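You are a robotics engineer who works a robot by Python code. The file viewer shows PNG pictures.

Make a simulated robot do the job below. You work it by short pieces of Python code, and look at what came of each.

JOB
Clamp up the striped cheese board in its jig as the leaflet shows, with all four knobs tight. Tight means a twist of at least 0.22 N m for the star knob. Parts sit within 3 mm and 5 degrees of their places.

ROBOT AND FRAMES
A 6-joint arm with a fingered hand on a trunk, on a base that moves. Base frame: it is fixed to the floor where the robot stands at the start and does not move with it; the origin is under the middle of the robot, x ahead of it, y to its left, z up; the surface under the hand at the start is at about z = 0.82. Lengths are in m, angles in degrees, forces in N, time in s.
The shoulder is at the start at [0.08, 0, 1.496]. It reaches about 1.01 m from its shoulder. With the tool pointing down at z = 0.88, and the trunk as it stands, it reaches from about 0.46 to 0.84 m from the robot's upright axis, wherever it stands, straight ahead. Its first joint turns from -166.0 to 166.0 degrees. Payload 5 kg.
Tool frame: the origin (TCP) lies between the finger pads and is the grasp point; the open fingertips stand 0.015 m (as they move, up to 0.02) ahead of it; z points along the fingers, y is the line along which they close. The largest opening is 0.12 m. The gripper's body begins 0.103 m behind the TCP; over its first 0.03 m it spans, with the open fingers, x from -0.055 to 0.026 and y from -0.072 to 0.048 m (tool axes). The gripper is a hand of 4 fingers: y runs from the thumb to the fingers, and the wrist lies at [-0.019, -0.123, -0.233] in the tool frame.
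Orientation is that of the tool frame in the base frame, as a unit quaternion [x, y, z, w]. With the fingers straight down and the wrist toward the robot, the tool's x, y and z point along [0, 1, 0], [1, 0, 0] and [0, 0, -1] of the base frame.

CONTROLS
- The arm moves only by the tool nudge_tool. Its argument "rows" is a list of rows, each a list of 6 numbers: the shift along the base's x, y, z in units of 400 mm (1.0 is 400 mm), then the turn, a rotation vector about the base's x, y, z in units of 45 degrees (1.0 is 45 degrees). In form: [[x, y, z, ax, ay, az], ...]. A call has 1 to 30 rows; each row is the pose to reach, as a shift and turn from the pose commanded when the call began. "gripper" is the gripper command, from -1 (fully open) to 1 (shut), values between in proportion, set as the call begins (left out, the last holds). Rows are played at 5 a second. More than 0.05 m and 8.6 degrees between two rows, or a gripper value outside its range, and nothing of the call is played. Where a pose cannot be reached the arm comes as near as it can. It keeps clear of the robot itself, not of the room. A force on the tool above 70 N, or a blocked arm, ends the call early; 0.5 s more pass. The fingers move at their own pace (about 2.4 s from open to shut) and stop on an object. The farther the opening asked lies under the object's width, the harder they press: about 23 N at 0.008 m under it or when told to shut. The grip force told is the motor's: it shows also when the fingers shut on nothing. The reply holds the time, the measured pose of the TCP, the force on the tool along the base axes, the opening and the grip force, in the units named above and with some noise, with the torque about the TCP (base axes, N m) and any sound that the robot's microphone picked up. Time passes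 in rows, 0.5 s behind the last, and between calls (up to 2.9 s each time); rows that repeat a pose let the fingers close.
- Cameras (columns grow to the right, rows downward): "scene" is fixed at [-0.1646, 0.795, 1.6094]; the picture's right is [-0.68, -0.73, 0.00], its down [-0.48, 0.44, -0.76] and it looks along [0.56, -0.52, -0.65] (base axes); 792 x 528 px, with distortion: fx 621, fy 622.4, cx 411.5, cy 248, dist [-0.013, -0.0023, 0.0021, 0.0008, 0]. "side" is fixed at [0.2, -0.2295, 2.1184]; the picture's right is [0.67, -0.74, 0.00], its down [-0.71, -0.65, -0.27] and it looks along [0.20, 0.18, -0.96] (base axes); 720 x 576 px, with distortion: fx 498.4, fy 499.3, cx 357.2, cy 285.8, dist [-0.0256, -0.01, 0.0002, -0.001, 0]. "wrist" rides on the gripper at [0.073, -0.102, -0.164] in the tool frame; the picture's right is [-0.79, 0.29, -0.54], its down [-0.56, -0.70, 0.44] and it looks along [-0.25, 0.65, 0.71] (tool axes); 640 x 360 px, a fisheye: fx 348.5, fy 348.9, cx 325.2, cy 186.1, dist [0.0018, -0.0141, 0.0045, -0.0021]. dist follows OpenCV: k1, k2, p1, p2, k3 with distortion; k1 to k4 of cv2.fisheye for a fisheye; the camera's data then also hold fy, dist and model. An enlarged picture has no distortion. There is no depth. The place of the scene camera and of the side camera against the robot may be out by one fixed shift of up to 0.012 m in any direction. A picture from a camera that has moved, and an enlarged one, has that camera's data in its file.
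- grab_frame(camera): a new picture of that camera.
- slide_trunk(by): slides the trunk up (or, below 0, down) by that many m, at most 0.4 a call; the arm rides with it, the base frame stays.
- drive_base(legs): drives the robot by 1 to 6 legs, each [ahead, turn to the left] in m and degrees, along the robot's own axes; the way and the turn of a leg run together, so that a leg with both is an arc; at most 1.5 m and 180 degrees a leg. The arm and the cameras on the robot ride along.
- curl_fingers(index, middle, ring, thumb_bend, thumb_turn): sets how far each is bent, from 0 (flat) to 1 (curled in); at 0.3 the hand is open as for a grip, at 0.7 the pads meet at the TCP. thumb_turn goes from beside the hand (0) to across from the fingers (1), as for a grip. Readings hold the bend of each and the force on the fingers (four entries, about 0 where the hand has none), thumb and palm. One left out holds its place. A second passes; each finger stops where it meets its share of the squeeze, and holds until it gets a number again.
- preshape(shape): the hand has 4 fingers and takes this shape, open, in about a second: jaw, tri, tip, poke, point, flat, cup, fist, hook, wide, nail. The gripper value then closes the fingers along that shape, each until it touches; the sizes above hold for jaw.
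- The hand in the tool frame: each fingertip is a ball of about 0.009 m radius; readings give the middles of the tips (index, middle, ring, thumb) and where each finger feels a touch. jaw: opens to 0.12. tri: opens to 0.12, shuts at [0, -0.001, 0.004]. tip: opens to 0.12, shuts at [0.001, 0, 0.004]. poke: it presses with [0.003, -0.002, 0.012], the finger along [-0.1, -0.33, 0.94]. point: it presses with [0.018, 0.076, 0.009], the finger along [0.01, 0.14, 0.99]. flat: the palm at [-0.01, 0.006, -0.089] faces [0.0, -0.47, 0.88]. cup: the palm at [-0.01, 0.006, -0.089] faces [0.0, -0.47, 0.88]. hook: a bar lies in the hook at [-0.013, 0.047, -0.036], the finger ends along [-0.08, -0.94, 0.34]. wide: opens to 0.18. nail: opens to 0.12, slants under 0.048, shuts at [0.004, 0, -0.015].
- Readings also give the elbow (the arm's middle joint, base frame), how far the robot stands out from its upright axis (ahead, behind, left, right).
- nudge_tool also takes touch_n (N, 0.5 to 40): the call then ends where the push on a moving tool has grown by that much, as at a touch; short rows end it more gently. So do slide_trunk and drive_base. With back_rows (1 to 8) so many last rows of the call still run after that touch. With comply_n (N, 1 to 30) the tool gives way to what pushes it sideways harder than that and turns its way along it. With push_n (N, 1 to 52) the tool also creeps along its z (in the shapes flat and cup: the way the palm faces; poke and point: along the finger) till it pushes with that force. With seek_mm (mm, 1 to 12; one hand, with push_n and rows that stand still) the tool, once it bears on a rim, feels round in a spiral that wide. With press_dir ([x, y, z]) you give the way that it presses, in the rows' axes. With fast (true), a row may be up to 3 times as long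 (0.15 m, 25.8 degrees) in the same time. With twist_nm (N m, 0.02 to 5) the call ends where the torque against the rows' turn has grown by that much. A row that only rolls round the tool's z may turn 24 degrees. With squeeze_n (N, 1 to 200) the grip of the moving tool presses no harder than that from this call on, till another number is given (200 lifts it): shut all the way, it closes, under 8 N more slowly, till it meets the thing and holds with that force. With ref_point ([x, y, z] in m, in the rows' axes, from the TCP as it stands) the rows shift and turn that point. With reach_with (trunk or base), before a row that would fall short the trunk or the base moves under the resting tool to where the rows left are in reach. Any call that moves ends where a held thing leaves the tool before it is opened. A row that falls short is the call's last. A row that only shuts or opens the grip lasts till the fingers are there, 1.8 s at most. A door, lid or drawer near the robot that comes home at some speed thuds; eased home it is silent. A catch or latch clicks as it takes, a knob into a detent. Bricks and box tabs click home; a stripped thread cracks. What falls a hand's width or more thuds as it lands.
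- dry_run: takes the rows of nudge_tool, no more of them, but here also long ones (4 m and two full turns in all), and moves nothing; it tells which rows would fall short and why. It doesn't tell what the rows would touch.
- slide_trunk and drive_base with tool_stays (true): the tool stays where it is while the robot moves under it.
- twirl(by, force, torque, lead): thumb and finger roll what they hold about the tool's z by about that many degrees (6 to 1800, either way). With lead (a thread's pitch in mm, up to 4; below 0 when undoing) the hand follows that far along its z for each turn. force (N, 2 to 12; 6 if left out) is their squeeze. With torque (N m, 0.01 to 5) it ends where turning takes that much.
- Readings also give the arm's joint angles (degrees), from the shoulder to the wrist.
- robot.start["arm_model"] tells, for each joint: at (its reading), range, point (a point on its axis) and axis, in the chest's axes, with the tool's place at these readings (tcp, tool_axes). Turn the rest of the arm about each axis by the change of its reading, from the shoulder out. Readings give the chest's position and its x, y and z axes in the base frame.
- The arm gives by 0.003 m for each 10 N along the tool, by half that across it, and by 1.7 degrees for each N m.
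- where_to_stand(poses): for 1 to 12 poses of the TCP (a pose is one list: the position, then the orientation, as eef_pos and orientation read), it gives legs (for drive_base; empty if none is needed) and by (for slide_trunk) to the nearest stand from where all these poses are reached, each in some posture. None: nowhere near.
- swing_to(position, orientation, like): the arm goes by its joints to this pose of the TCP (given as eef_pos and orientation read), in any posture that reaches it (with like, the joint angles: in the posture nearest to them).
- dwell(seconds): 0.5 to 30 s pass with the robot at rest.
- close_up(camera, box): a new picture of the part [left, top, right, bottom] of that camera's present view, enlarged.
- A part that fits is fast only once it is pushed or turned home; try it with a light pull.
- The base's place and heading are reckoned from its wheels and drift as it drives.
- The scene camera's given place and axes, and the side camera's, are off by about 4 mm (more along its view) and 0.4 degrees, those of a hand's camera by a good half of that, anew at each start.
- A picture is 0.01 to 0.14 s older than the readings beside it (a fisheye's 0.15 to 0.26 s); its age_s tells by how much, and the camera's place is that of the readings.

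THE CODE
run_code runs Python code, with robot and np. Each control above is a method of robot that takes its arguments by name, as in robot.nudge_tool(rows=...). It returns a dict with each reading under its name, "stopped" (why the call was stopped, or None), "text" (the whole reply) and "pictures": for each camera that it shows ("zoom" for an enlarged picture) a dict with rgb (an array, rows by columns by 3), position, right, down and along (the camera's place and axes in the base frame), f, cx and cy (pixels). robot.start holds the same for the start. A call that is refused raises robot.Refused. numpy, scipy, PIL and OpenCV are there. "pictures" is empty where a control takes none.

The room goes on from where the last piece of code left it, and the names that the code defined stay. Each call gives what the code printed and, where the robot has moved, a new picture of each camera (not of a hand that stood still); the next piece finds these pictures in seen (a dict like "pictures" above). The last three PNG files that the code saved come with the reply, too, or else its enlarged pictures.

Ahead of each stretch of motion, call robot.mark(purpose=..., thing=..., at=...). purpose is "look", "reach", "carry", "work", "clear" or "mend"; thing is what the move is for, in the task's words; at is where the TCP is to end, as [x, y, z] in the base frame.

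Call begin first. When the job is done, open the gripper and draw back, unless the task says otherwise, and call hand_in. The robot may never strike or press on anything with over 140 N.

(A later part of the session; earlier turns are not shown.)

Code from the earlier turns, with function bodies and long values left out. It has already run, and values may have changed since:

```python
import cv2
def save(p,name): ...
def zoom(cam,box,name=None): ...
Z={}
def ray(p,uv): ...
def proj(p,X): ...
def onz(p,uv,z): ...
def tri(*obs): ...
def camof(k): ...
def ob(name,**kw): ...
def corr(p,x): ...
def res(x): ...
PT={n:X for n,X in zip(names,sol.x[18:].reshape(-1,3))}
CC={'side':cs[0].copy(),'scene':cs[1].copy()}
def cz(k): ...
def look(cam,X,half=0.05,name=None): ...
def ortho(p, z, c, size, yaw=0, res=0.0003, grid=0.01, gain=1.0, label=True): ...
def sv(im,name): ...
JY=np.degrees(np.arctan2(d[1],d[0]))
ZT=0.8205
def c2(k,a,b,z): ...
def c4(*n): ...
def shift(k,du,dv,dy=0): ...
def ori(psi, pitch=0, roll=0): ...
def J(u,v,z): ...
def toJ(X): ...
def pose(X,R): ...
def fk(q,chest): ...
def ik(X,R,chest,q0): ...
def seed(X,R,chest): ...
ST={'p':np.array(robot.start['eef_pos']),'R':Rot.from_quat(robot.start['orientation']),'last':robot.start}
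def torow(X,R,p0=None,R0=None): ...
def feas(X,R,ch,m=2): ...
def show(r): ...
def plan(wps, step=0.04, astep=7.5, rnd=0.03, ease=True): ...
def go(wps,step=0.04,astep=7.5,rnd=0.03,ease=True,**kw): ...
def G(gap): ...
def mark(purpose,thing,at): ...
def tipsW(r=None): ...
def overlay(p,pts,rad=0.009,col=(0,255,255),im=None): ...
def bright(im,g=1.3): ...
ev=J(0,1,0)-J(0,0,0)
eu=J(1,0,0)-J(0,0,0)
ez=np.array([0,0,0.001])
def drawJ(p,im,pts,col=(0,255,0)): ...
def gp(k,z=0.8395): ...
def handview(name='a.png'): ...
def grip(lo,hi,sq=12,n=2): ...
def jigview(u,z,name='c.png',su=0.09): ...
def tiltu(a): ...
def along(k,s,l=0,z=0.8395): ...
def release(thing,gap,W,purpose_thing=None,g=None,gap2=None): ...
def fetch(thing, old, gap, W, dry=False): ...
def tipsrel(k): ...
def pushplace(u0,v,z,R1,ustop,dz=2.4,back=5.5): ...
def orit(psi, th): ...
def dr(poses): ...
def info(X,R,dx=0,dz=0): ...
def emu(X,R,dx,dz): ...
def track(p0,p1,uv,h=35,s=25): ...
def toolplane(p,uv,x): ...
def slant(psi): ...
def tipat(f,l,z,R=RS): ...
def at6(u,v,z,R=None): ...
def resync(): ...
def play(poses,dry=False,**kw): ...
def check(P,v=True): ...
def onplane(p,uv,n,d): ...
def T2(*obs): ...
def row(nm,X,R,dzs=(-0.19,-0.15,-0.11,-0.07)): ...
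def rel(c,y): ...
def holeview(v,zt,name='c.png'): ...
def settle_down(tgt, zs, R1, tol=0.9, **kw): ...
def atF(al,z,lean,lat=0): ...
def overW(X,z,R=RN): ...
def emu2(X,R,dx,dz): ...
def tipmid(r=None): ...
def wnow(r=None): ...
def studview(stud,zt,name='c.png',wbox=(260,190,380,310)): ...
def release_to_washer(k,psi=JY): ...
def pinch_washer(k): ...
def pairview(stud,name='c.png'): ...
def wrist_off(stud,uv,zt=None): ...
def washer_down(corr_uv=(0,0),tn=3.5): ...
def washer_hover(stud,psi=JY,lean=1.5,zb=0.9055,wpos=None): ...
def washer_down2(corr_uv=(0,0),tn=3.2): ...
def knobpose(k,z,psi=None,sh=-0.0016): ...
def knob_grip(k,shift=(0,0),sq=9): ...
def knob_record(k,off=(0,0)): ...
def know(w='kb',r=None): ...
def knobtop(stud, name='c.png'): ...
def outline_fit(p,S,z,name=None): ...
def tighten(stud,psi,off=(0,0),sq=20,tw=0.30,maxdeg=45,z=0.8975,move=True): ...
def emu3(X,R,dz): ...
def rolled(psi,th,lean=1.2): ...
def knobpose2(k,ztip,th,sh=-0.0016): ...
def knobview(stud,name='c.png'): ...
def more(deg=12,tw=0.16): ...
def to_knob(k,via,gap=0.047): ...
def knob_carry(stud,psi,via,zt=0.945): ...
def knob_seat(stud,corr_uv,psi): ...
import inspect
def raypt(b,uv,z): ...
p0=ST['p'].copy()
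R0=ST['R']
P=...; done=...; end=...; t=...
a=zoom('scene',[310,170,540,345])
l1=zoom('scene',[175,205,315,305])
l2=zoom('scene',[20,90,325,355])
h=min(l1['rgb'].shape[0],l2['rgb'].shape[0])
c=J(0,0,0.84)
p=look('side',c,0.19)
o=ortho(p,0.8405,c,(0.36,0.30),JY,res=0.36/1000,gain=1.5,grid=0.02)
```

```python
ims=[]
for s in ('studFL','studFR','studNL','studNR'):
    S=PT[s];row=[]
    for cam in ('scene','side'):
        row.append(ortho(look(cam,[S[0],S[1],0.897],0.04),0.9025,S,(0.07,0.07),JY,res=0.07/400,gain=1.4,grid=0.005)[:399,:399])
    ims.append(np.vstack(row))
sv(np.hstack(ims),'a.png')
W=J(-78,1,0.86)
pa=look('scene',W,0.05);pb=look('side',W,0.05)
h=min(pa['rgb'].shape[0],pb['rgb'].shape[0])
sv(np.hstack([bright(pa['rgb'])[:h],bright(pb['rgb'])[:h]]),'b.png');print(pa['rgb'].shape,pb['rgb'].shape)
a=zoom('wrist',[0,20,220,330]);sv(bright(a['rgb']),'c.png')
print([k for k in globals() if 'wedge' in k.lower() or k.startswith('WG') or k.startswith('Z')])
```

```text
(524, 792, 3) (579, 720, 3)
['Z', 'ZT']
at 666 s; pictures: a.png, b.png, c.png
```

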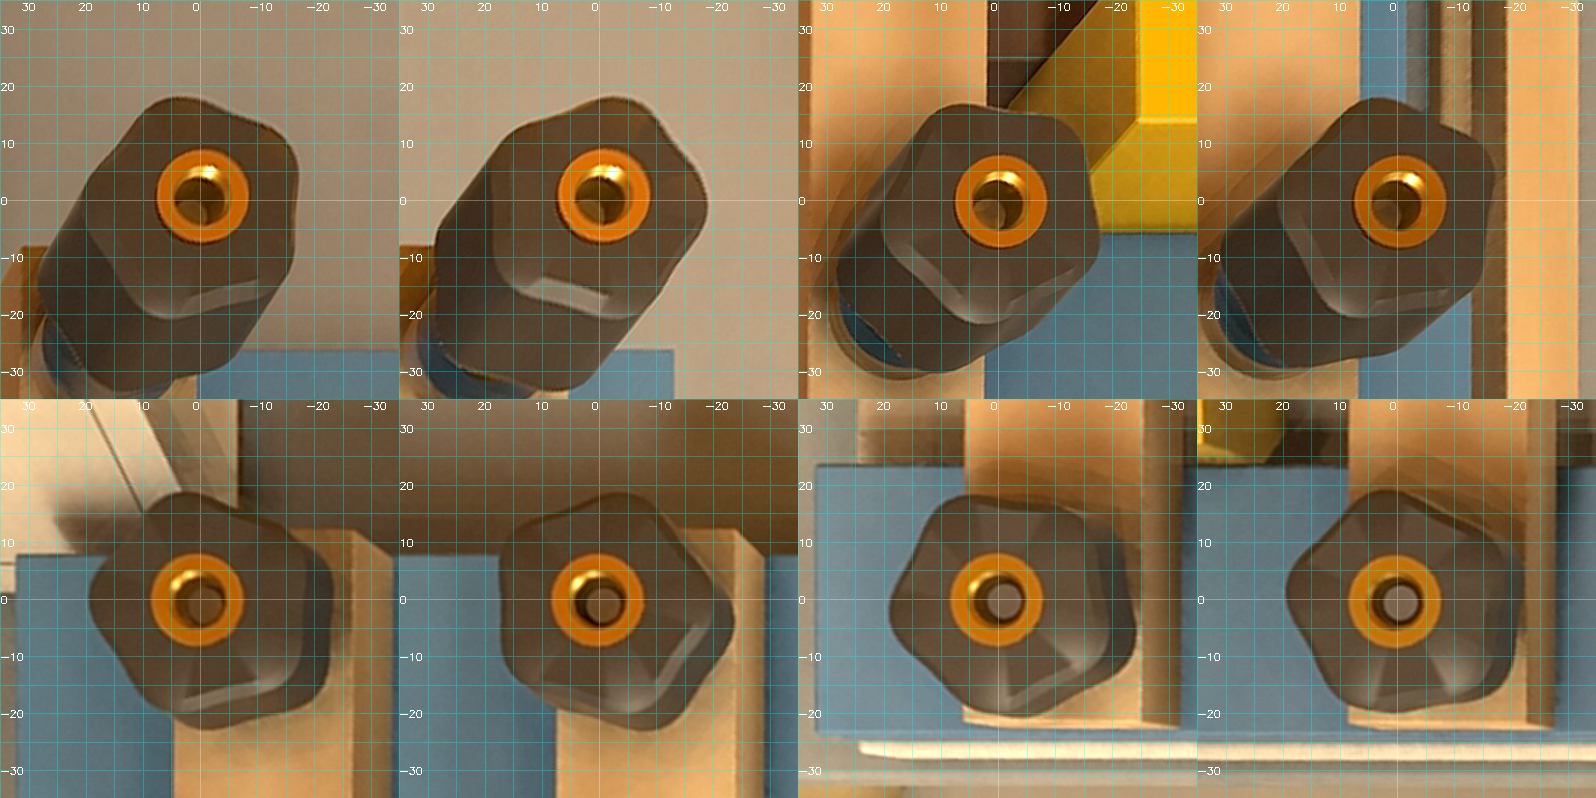

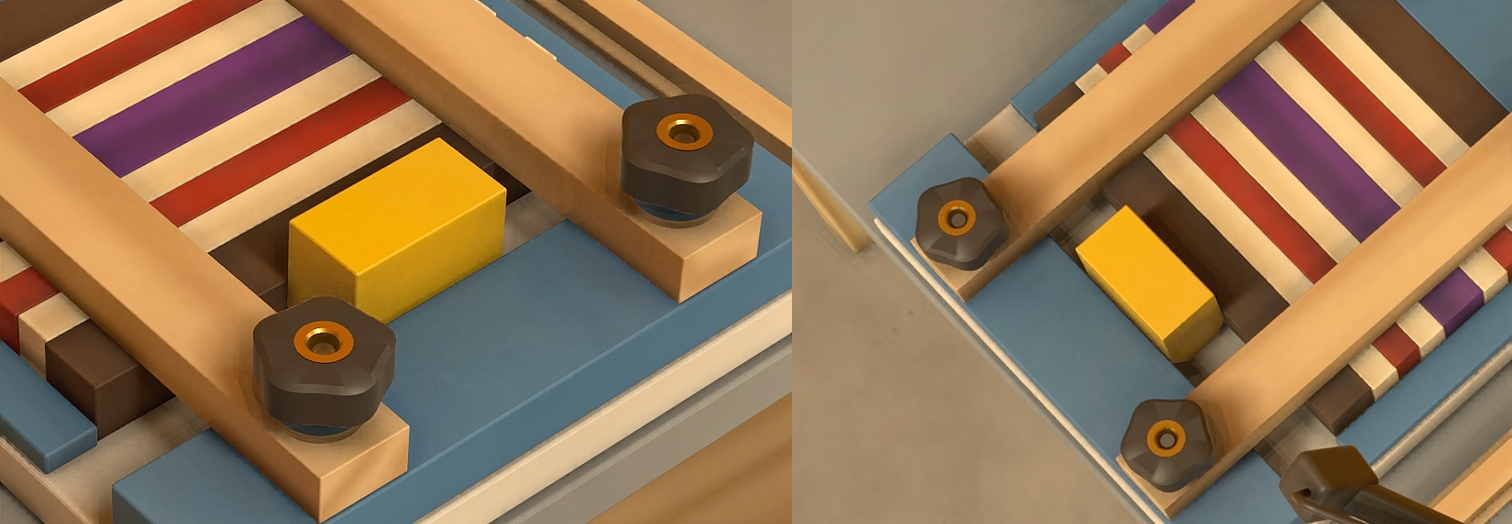

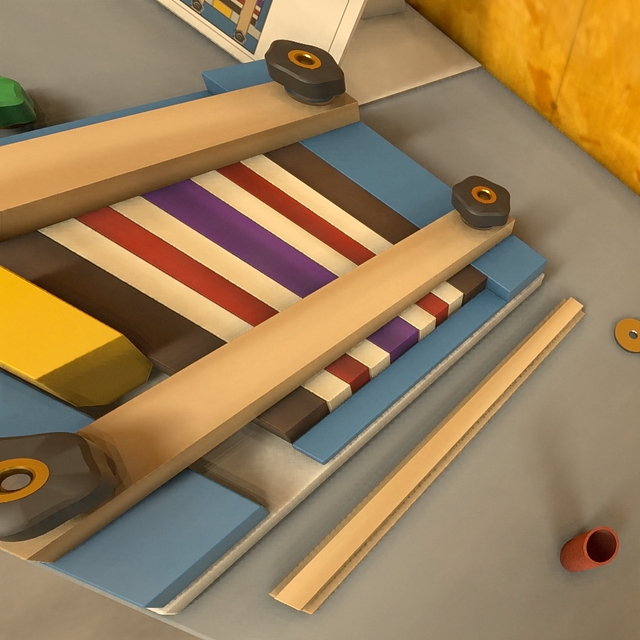

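```python
def ray(b,uv):
    d=np.array(b['along'])+np.array(b['right'])*(uv[0]-b['cx'])/b['f']+np.array(b['down'])*(uv[1]-b['cy'])/b['f']
    return np.array(b['position']),d/np.linalg.norm(d)
def tri_(*rs):
    A=np.zeros((3,3));y=np.zeros(3)
    for o,d in rs: M=np.eye(3)-np.outer(d,d);A+=M;y+=M@o
    X=np.linalg.solve(A,y);return X,[round(1000*np.linalg.norm(np.cross(X-o,d)),1) for o,d in rs]
for u1,u2 in (((290,219),(333,205)),((440,138),(422,292)),((506,190),(373,340)),((357,274),(284,250))):
    X,e=tri_(ray(pa,u1),ray(pb,u2));print(toJ(X).round(1),X[2].round(4),e)
print(Z,ZT)
w=zoom('wrist',[5,175,75,245]);s=zoom('side',[268,248,296,272])
sv(bright(w['rgb']),'a.png');sv(bright(s['rgb']),'b.png')
st=robot.start['pictures']['scene']['rgb'][185:245,535:600]
sv(cv2.resize(bright(st),None,fx=8,fy=8,interpolation=cv2.INTER_CUBIC),'c.png')
```

```text
[100,  85,  67],
        [ 99,  85,  66]],

       [[ 55,  43,  28],
        [ 53,  41,  27],
        [ 52,  41,  28],
        ...,
        [100,  86,  68],
        [100,  86,  67],
        [ 99,  85,  65]]], shape=(579, 720, 3), dtype=uint8)}, 's_rack': {'position': array([ 0.2   , -0.2295,  2.1184]), 'right': array([ 0.6731, -0.7396,  0.    ]), 'down': array([-0.7127, -0.6486, -0.2672]), 'along': array([ 0.1976,  0.1798, -0.9636]), 'f': 1911.0, 'cx': -152.9, 'cy': -16.3, 'age_s': 0.052, 'rgb': array([[[145,  91,  41],
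        [145,  90,  40],
        [146,  92,  41],
        ...,
        [189, 113,   6],
        [190, 114,   7],
        [190, 114,   7]],

       [[145,  91,  41],
        [144,  89,  40],
        [146,  91,  41],
        ...,
        [193, 116,   9],
        [192, 115,   7],
        [193, 116,   7]],

       [[143,  90,  39],
        [145,  90,  40],
        [145,  90,  40],
        ...,
        [194, 117,   9],
        [193, 116,   7],
        [194, 116,   7]],

       ...,

       [[114,  95,  68],
        [116,  96,  69],
        [116,  95,  69],
        ...,
        [ 73,  66,  53],
        [ 75,  67,  54],
        [ 73,  66,  53]],

       [[113,  94,  66],
        [115,  95,  68],
        [114,  93,  67],
        ...,
        [ 75,  68,  55],
        [ 74,  67,  53],
        [ 74,  66,  53]],

       [[114,  95,  68],
        [116,  94,  68],
        [116,  94,  68],
        ...,
        [ 76,  68,  54],
        [ 73,  66,  52],
        [ 74,  66,  54]]], shape=(579, 720, 3), dtype=uint8)}, 'w_A': {'position': array([0.5819, 0.1481, 1.0304]), 'right': array([ 0.2342, -0.8095,  0.5384]), 'down': array([-0.739 , -0.5081, -0.4425]), 'along': array([ 0.6318, -0.2942, -0.7172]), 'f': 554.4, 'cx': 744.8, 'cy': 390.4, 'age_s': 0.199, 'rgb': array([[[111,  87,  55],
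        [115,  90,  59],
        [114,  88,  57],
        ...,
        [178, 110,  18],
        [179, 111,  20],
        [178, 111,  21]],

       [[113,  89,  58],
        [116,  92,  61],
        [113,  89,  57],
        ...,
        [179, 112,  20],
        [178, 111,  20],
        [178, 111,  21]],

       [[111,  86,  56],
        [115,  90,  60],
        [113,  89,  58],
        ...,
        [178, 112,  20],
        [178, 112,  21],
        [178, 112,  22]],

       ...,

       [[ 69,  92, 100],
        [ 70,  93, 101],
        [ 70,  92, 101],
        ...,
        [107,  95,  77],
        [106,  94,  76],
        [105,  92,  74]],

       [[ 69,  92, 100],
        [ 69,  93, 100],
        [ 69,  92, 100],
        ...,
        [107,  96,  77],
        [106,  94,  77],
        [108,  96,  78]],

       [[ 70,  93, 102],
        [ 71,  94, 102],
        [ 70,  93, 101],
        ...,
        [107,  96,  77],
        [105,  94,  77],
        [106,  94,  78]]], shape=(640, 640, 3), dtype=uint8)}, 'w_A2': {'position': array([0.5819, 0.1481, 1.0304]), 'right': array([ 0.2342, -0.8095,  0.5384]), 'down': array([-0.739 , -0.5081, -0.4425]), 'along': array([ 0.6318, -0.2942, -0.7172]), 'f': 1986.8, 'cx': -568.2, 'cy': -561.6, 'age_s': 0.199, 'rgb': array([[[101,  85,  65],
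        [102,  85,  64],
        [102,  85,  64],
        ...,
        [ 54,  43,  28],
        [ 55,  44,  30],
        [ 53,  42,  29]],

       [[100,  84,  64],
        [101,  85,  65],
        [101,  84,  63],
        ...,
        [ 55,  44,  30],
        [ 54,  43,  30],
        [ 53,  42,  29]],

       [[101,  85,  65],
        [101,  84,  64],
        [101,  84,  63],
        ...,
        [ 53,  43,  29],
        [ 54,  43,  30],
        [ 54,  44,  30]],

       ...,

       [[ 99,  76,  45],
        [ 98,  73,  43],
        [100,  76,  45],
        ...,
        [ 64,  32,   7],
        [ 70,  37,  11],
        [ 76,  43,  15]],

       [[ 97,  74,  43],
        [ 98,  74,  44],
        [ 99,  75,  45],
        ...,
        [ 65,  34,   8],
        [ 70,  37,  11],
        [ 74,  40,  13]],

       [[100,  77,  46],
        [ 99,  75,  46],
        [ 99,  75,  45],
        ...,
        [ 65,  33,   8],
        [ 68,  35,  10],
        [ 70,  36,  10]]], shape=(640, 640, 3), dtype=uint8)}, 'w_B': {'position': array([0.408 , 0.2798, 1.028 ]), 'right': array([ 0.2326, -0.8064,  0.5437]), 'down': array([-0.7389, -0.51  , -0.4404]), 'along': array([ 0.6325, -0.2992, -0.7144]), 'f': 394.5, 'cx': 570.4, 'cy': 459.0, 'age_s': 0.181, 'rgb': array([[[189, 160, 120],
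        [188, 160, 118],
        [184, 157, 114],
        ...,
        [212, 181, 134],
        [211, 180, 133],
        [213, 180, 133]],

       [[184, 156, 114],
        [180, 153, 111],
        [181, 155, 113],
        ...,
        [212, 181, 135],
        [212, 180, 133],
        [213, 181, 134]],

       [[186, 160, 116],
        [184, 158, 115],
        [183, 157, 115],
        ...,
        [212, 180, 134],
        [212, 180, 133],
        [211, 180, 133]],

       ...,

       [[ 98,  90,  74],
        [ 99,  91,  74],
        [101,  92,  75],
        ...,
        [ 60,  49,  35],
        [ 60,  49,  35],
        [ 61,  50,  36]],

       [[ 99,  90,  74],
        [ 99,  91,  74],
        [100,  92,  75],
        ...,
        [ 64,  52,  37],
        [ 66,  54,  38],
        [ 70,  58,  42]],

       [[103,  94,  77],
        [101,  93,  75],
        [102,  94,  76],
        ...,
        [ 78,  65,  46],
        [ 77,  65,  46],
        [ 78,  65,  46]]], shape=(640, 640, 3), dtype=uint8)}, 'c_rack': {'position': array([-0.1666,  0.7914,  1.6045]), 'right': array([-0.6831, -0.7303, -0.003 ]), 'down': array([-0.476 ,  0.4485, -0.7565]), 'along': array([ 0.5538, -0.5154, -0.654 ]), 'f': 2929.9, 'cx': -340.9, 'cy': 897.8, 'age_s': 0.099, 'rgb': array([[[155,  83,   3],
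        [155,  82,   2],
        [156,  83,   3],
        ...,
        [ 71,  52,  36],
        [ 70,  52,  36],
        [ 69,  51,  36]],

       [[155,  83,   2],
        [155,  82,   1],
        [157,  84,   3],
        ...,
        [ 70,  52,  35],
        [ 72,  54,  37],
        [ 71,  53,  37]],

       [[155,  83,   2],
        [157,  85,   3],
        [157,  84,   2],
        ...,
        [ 71,  53,  36],
        [ 71,  53,  36],
        [ 71,  52,  36]],

       ...,

       [[ 80,  66,  41],
        [ 78,  65,  40],
        [ 78,  65,  40],
        ...,
        [ 77,  58,  29],
        [ 76,  56,  27],
        [ 75,  56,  26]],

       [[ 79,  65,  40],
        [ 77,  64,  39],
        [ 79,  66,  41],
        ...,
        [ 76,  57,  28],
        [ 74,  55,  25],
        [ 75,  55,  26]],

       [[ 80,  65,  40],
        [ 79,  65,  41],
        [ 79,  65,  41],
        ...,
        [ 75,  56,  26],
        [ 75,  56,  26],
        [ 72,  53,  23]]], shape=(524, 792, 3), dtype=uint8)}, 'w_C': {'position': array([0.4046, 0.1422, 1.1233]), 'right': array([ 0.2294, -0.8074,  0.5436]), 'down': array([-0.7369, -0.5089, -0.4449]), 'along': array([ 0.6359, -0.2985, -0.7118]), 'f': 352.1, 'cx': 610.5, 'cy': 335.2, 'age_s': 0.184, 'rgb': array([[[173, 145, 104],
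        [171, 145, 105],
        [173, 148, 111],
        ...,
        [164,  93,   3],
        [163,  92,   2],
        [161,  90,   0]],

       [[172, 144, 104],
        [169, 142, 103],
        [170, 145, 107],
        ...,
        [161,  90,   0],
        [161,  89,   0],
        [160,  89,   0]],

       [[172, 144, 105],
        [170, 143, 105],
        [168, 143, 104],
        ...,
        [163,  92,   2],
        [162,  90,   1],
        [160,  89,   0]],

       ...,

       [[ 65,  81,  84],
        [ 66,  82,  85],
        [ 65,  81,  84],
        ...,
        [ 65,  49,  39],
        [ 64,  50,  40],
        [ 66,  53,  43]],

       [[ 66,  81,  84],
        [ 64,  80,  83],
        [ 65,  81,  84],
        ...,
        [ 46,  19,   9],
        [ 50,  26,  16],
        [ 59,  37,  28]],

       [[ 67,  81,  84],
        [ 66,  81,  84],
        [ 66,  81,  84],
        ...,
        [ 49,  13,   2],
        [ 46,  11,   2],
        [ 43,  10,   2]]], shape=(640, 640, 3), dtype=uint8)}} 0.8205
at 666 s; pictures: a.png, b.png, c.png
```

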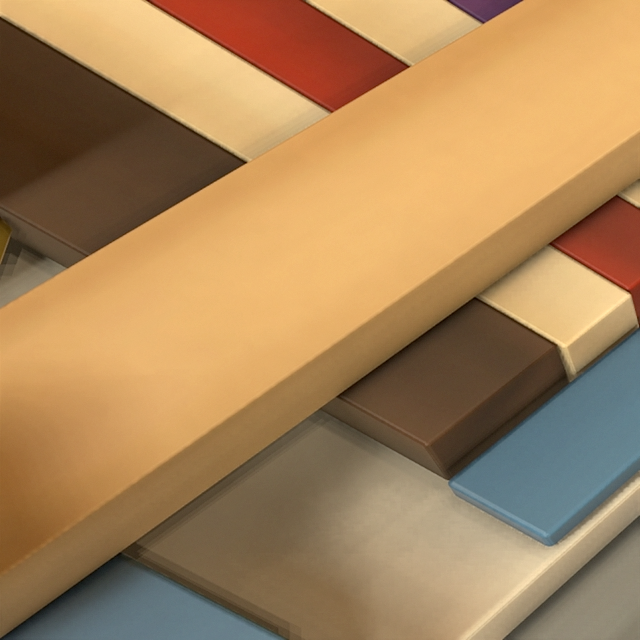

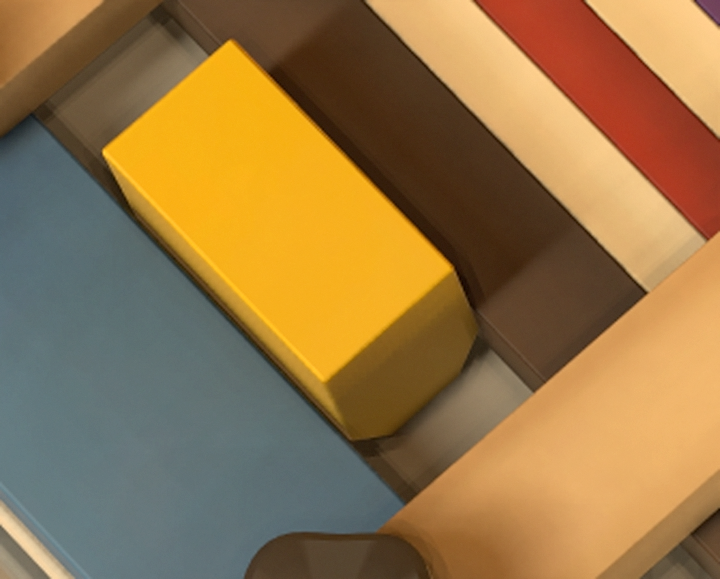

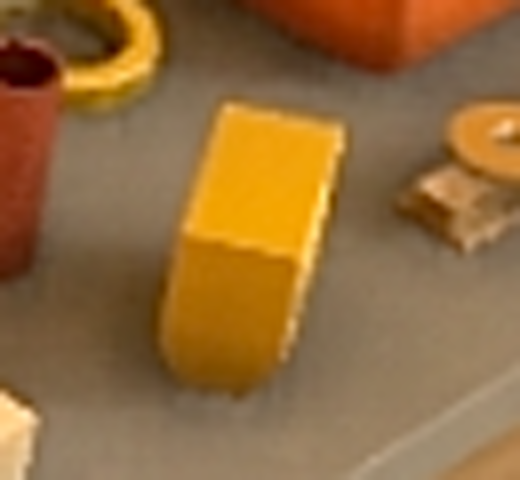

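```python
for u1,u2 in (((290,219),(333,205)),((440,138),(422,292)),((506,190),(373,340)),((357,274),(284,250))):
    X,e=tri_(ray(pa,u1),ray(pb,u2));print(toJ(X).round(1),X[2].round(4),e)
print(list(Z.keys()))
# wedge end face in the side zoom: top corners and the bottom edge, all in one plane v=const
o,d=ray(s,(455,270));
T1=raypt(s,(455,270),X[2]);T2_=raypt(s,(328,380),X[2]);v0=(toJ(T1)[1]+toJ(T2_)[1])/2;print('top',toJ(T1).round(1),toJ(T2_).round(1))
def onv(b,uv,v):
    o,d=ray(b,uv);f=lambda t:toJ(o+d*t)[1]-v
    t=-f(0)/(f(1)-f(0));return o+d*t
for uv in ((392,433),(463,368),(352,438),(477,335)):
    Y=onv(s,uv,v0);print(uv,toJ(Y).round(1),Y[2].round(4))
# floor of the jig and strip top
print('strip corner',[ (toJ(q[0]).round(1),q[0][2].round(4),q[1]) for q in [tri_(ray(w,(428,447)),ray(pb,(1346-792,424)))]])
# wedge height at the start
sp=dict(robot.start['pictures']['scene'])
for uvt,uvb in (((183,235),(185,385)),):
    print({k:(v if k!='rgb' else v.shape) for k,v in sp.items()})
```

```text
[-63.8  30. ] 0.8838 [np.float64(0.0), np.float64(0.0)]
[-63.1 -27.3] 0.8831 [np.float64(1.0), np.float64(1.0)]
[-92.1 -28.1] 0.8818 [np.float64(0.2), np.float64(0.2)]
[-92.8  29.5] 0.8829 [np.float64(0.1), np.float64(0.1)]
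['s_jig', 'c_jig', 'c_wedge', 'w_left', 'c_left', 's_left', 's_mid', 's_right', 'c_right', 's_hand', 'c_hand', 'c_mid', 's_wedge', 's_rack', 'w_A', 'w_A2', 'w_B', 'c_rack', 'w_C']
top [-65.2 -23.3] [-94.1 -23.2]
(392, 433) [-87.9 -23.2] 0.8389
(463, 368) [-70.9 -23.2] 0.8401
(352, 438) [-94.8 -23.2] 0.8513
(477, 335) [-66.1 -23.2] 0.8487
strip corner [(array([ -71.7, -129. ]), np.float64(0.9514), [np.float64(2.1), np.float64(2.1)])]
{'position': array([-0.1646,  0.795 ,  1.6094]), 'right': array([-0.6785, -0.7346,  0.    ]), 'down': array([-0.4774,  0.441 , -0.76  ]), 'along': array([ 0.5583, -0.5157, -0.6499]), 'f': 621.0, 'cx': 411.5, 'cy': 248.0, 'fy': 622.4, 'dist': array([-0.013 , -0.0023,  0.0021,  0.0008,  0.    ]), 'model': 'radial', 'age_s': 0.072, 'rgb': (528, 792, 3)}
at 666 s; pictures: none, as the robot has not moved
```

```python
A=Z['c_wedge'];B=Z['s_wedge']
h=min(A['rgb'].shape[0],B['rgb'].shape[0])
sv(np.hstack([bright(A['rgb'])[:h],bright(B['rgb'])[:h]]),'a.png');print(A['rgb'].shape,B['rgb'].shape,A['position'],B['position'],pa['position'],pb['position'],s['position'])
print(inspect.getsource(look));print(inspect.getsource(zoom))
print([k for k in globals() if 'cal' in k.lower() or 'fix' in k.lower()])
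```

```text
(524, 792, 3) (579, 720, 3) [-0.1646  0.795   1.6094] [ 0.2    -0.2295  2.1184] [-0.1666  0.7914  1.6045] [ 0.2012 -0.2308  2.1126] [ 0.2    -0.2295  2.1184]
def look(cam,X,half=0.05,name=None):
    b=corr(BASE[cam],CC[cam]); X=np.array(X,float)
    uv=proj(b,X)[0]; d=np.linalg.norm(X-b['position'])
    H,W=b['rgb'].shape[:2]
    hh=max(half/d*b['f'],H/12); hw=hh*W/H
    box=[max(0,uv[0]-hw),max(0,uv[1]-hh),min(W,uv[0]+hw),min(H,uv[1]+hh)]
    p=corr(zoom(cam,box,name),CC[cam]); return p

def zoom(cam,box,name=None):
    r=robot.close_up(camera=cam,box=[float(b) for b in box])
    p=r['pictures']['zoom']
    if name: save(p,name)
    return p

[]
at 666 s; pictures: a.png
```

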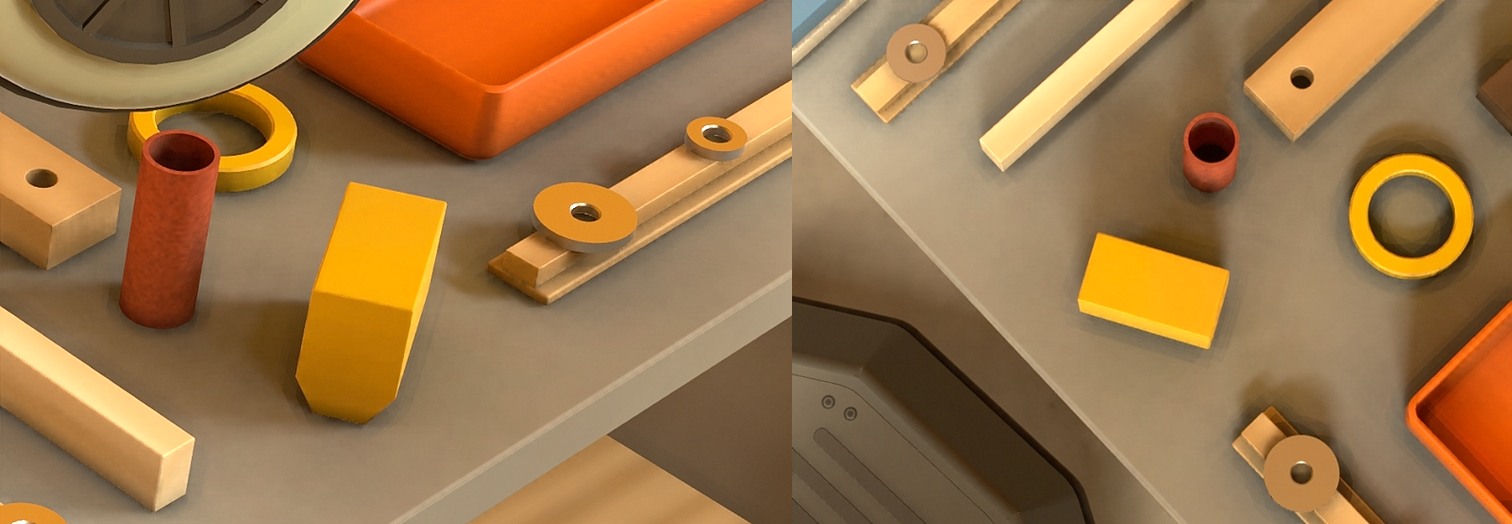

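```python
Ac=corr(A,CC['scene']);Bc=corr(B,CC['side'])
zs=[]
for u1,u2 in (((350,182),(1230-792,270)),((447,202),(1214-792,335)),((412,310),(1079-792,298)),((313,291),(1098-792,233))):
    X,e=tri_(ray(Ac,u1),ray(Bc,u2));print(X.round(4),e);zs.append(X[2])
print('height',np.mean(zs)-ZT)
# jig floor: corner of the base plate, strip top corner
pc=look('scene',J(-75,110,0.84),0.05);pd=look('side',J(-75,110,0.84),0.05)
h=min(pc['rgb'].shape[0],pd['rgb'].shape[0])
im=[bright(pc['rgb']).copy(),bright(pd['rgb']).copy()]
for z,col in ((0.8365,(255,0,0)),(0.8565,(0,255,0))):
    for p_,i_ in zip((pc,pd),im):
        uv=proj(p_,J(-62.2,100,z))[0];cv2.drawMarker(i_,(int(round(uv[0])),int(round(uv[1]))),col,0,10,1)
sv(np.hstack([i[:h] for i in im]),'a.png')
```

```text
[ 0.3641 -0.1183  0.8649] [np.float64(0.5), np.float64(0.5)]
[ 0.3387 -0.1318  0.8644] [np.float64(1.2), np.float64(1.2)]
[ 0.3129 -0.0792  0.8651] [np.float64(0.4), np.float64(0.4)]
[ 0.3388 -0.0663  0.8644] [np.float64(0.1), np.float64(0.1)]
height 0.044192500051147166
at 666 s; pictures: a.png
```

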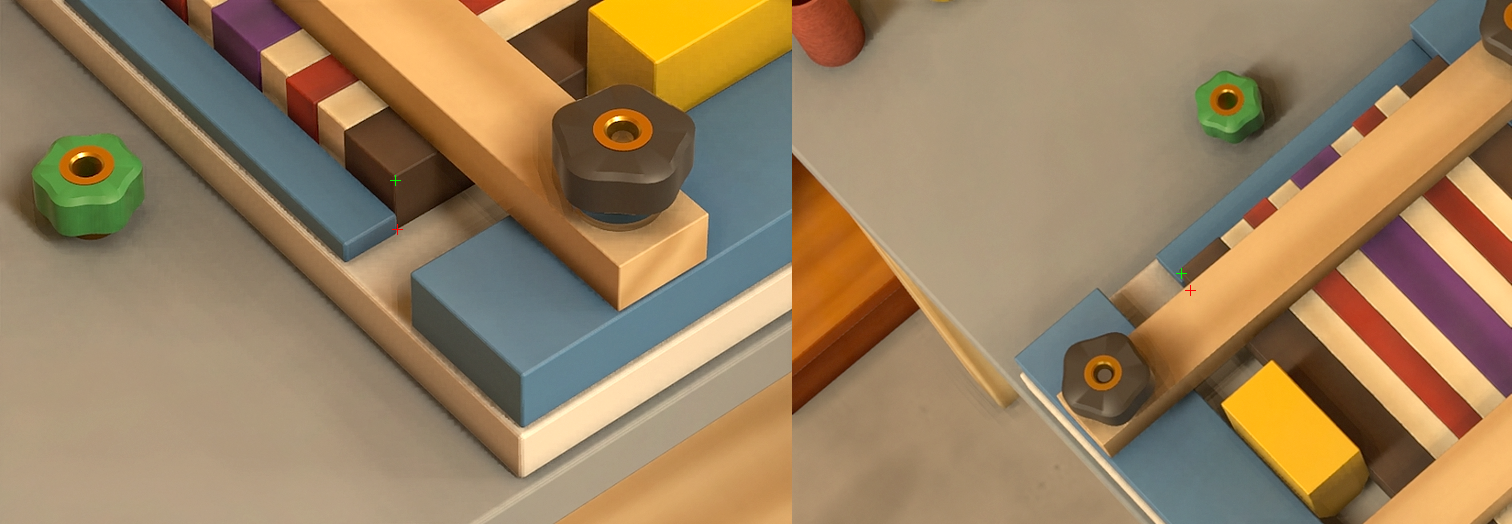

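```python
def topface(p,c,z,yaw,half=(0.05,0.05)):
    res=0.0001
    a=np.radians(yaw);f=np.array([np.cos(a),np.sin(a),0]);l=np.array([-np.sin(a),np.cos(a),0])
    us=np.arange(half[0],-half[0],-res);vs=np.arange(half[1],-half[1],-res)
    X=np.array([c[0],c[1],z])+us[:,None,None]*f+vs[None,:,None]*l
    uv=proj(p,X.reshape(-1,3)).reshape(len(us),len(vs),2).astype(np.float32)
    return cv2.remap(p['rgb'],uv[...,0],uv[...,1],cv2.INTER_LINEAR),us,vs
rows=[]
for (P1,P2,c,z,yaw) in ((pa,pb,J(-78,1,0),0.882,JY),(Ac,Bc,np.array([0.3386,-0.0989,0]),0.865,26.6)):
    o=[]
    for p_ in (P1,P2):
        o.append(ortho(p_,z,c,(0.05,0.08),yaw,res=0.0001,gain=1.0,grid=0.005))
    rows.append(np.hstack([x[:499,:799] for x in o]))
sv(np.vstack(rows),'a.png')
for nm,cam in (('scene',pa),('side',pb)):
    d=J(-78,1,0.882)-cam['position'];print(nm,'apparent shift per mm higher',(-d@eu/d[2]*1000).round(2),(-d@ev/d[2]*1000).round(2))
a=np.radians(26.6)
for nm,cam in (('scene',pa),('side',pb)):
    d=np.array([0.3386,-0.0989,0.865])-cam['position'];print(nm,(-d@[np.cos(a),np.sin(a),0]/d[2]).round(2),(-d@[-np.sin(a),np.cos(a),0]/d[2]).round(2))
```

```text
scene apparent shift per mm higher 0.81 -0.75
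side apparent shift per mm higher 0.12 0.37
scene 0.07 -1.38
side 0.15 0.05
at 666 s; pictures: a.png
```

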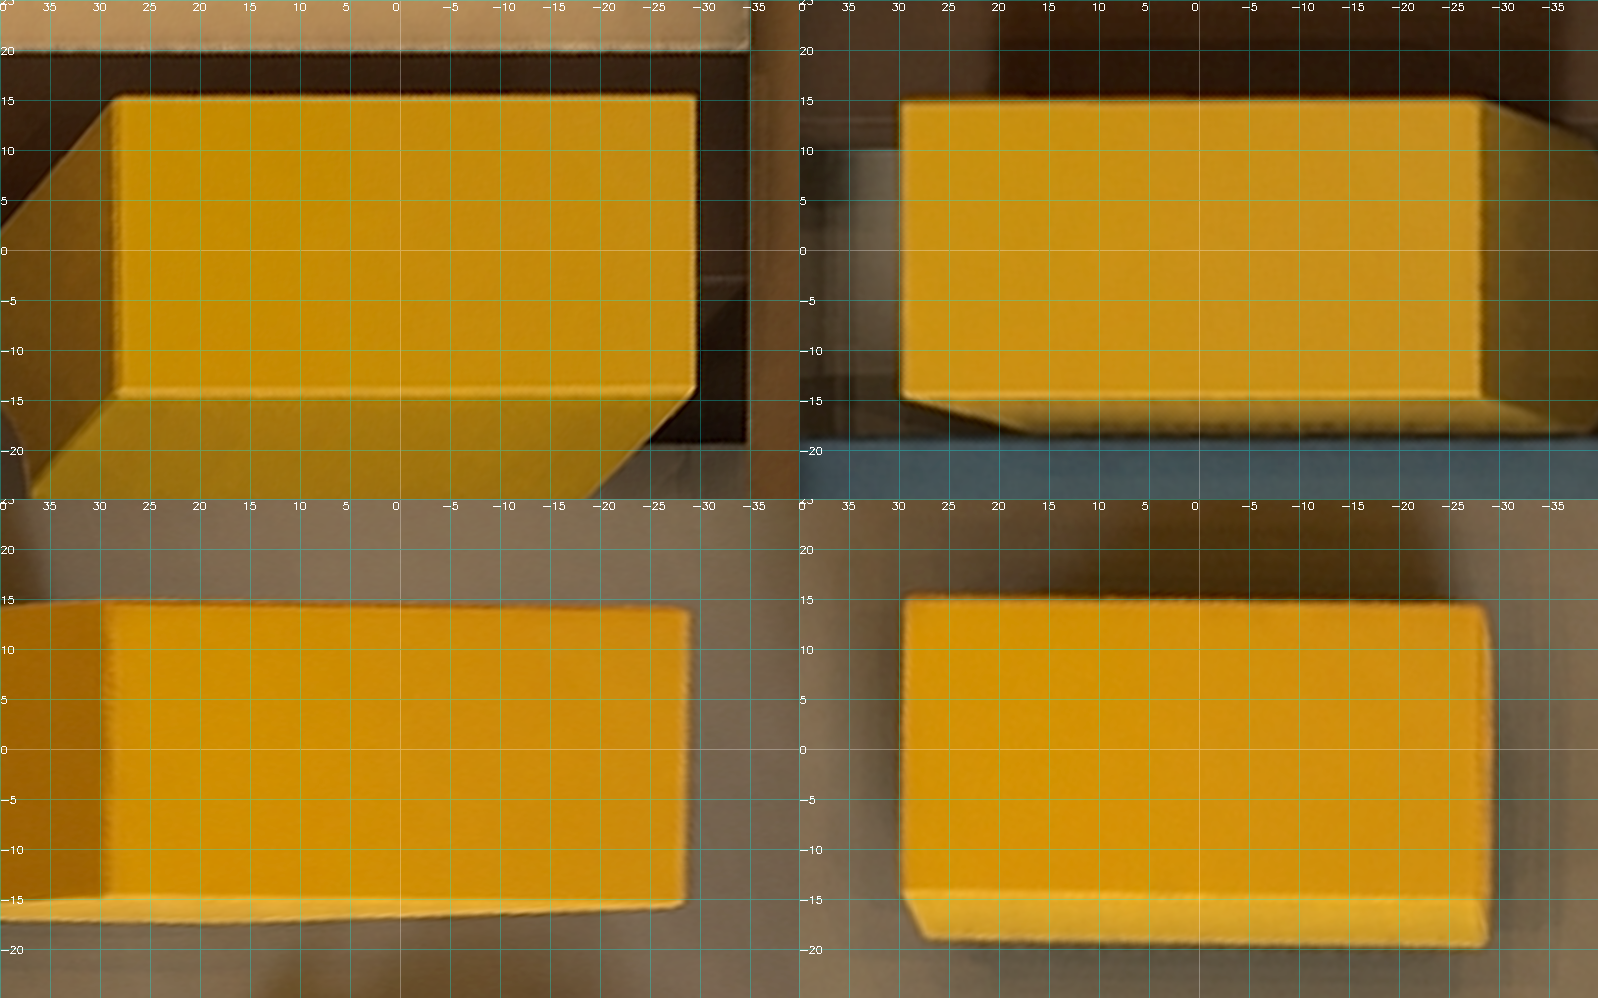

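```python
rows=[]
c=J(-85,112,0)
for z in (0.838,0.858):
    rows.append(np.hstack([ortho(p_,z,c,(0.07,0.06),JY,res=0.0001,gain=1.3,grid=0.005)[:699,:599] for p_ in (pc,pd)]))
sv(np.hstack(rows)[:, :],'a.png')
for nm,cam in (('scene',pa),('side',pb)):
    d=J(-85,112,0.84)-cam['position'];print(nm,(-d@eu/d[2]*1000).round(2),(-d@ev/d[2]*1000).round(2))
```

```text
scene 0.75 -0.56
side 0.11 0.44
at 666 s; pictures: none, as the robot has not moved
```

```python
sv(np.vstack(rows),'b.png')
```

```text
at 666 s; pictures: b.png
```

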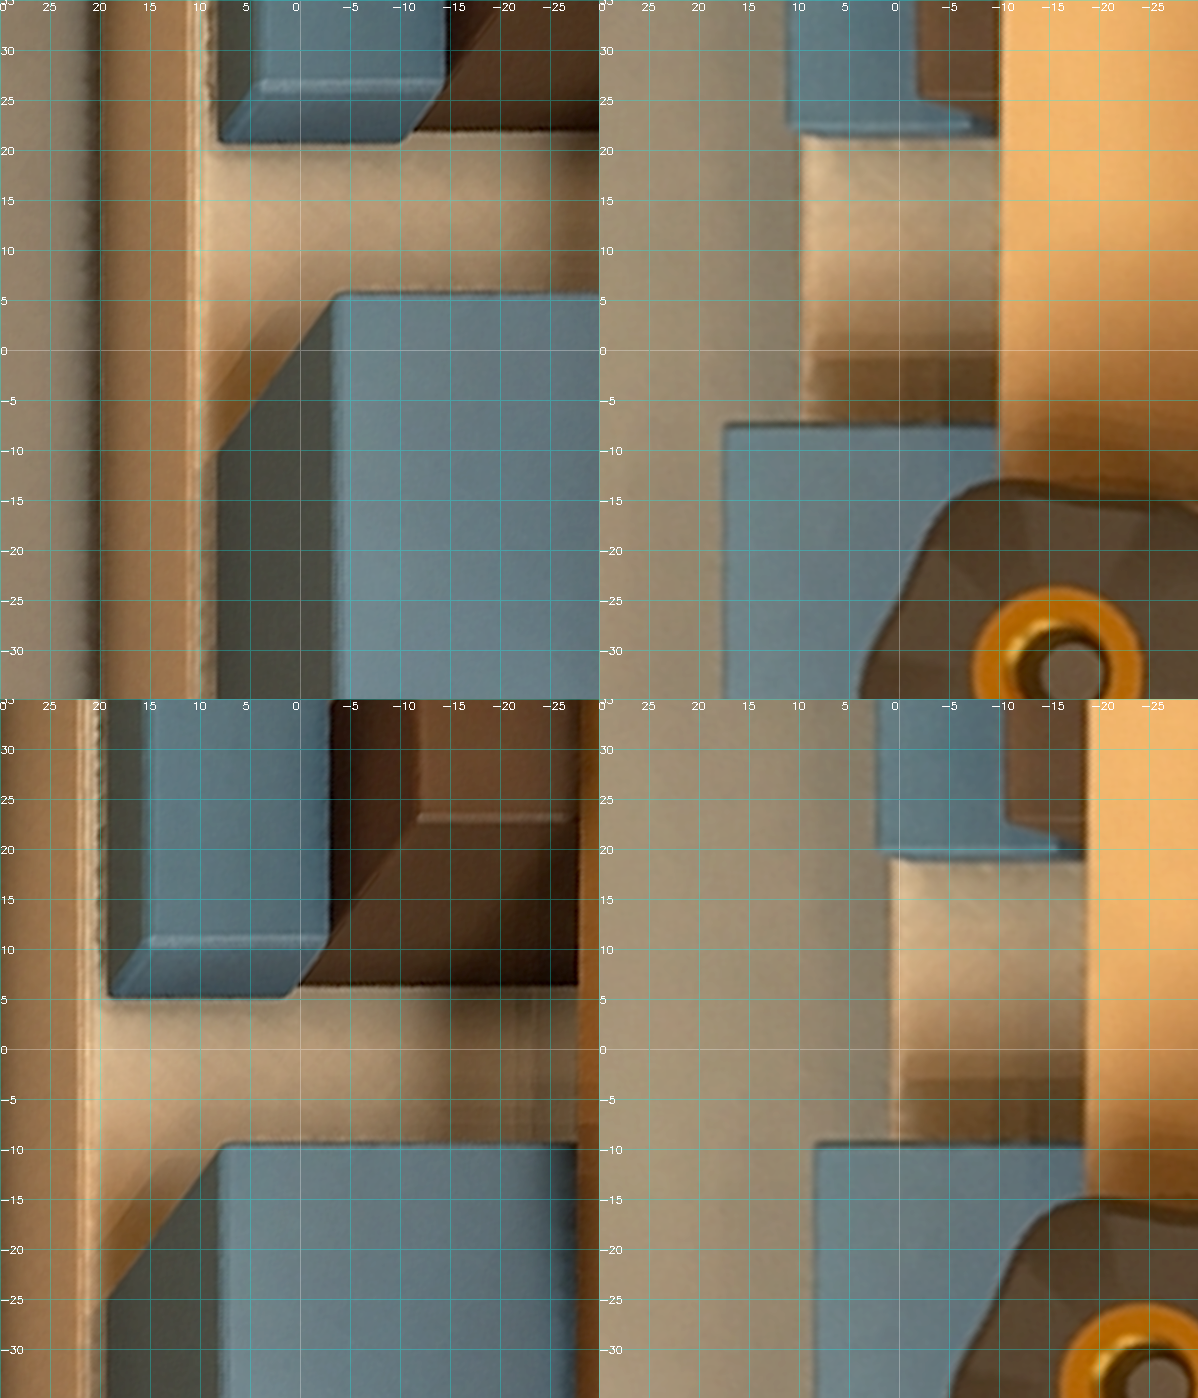

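Request:
hand_in()

```text
Handed in.
```

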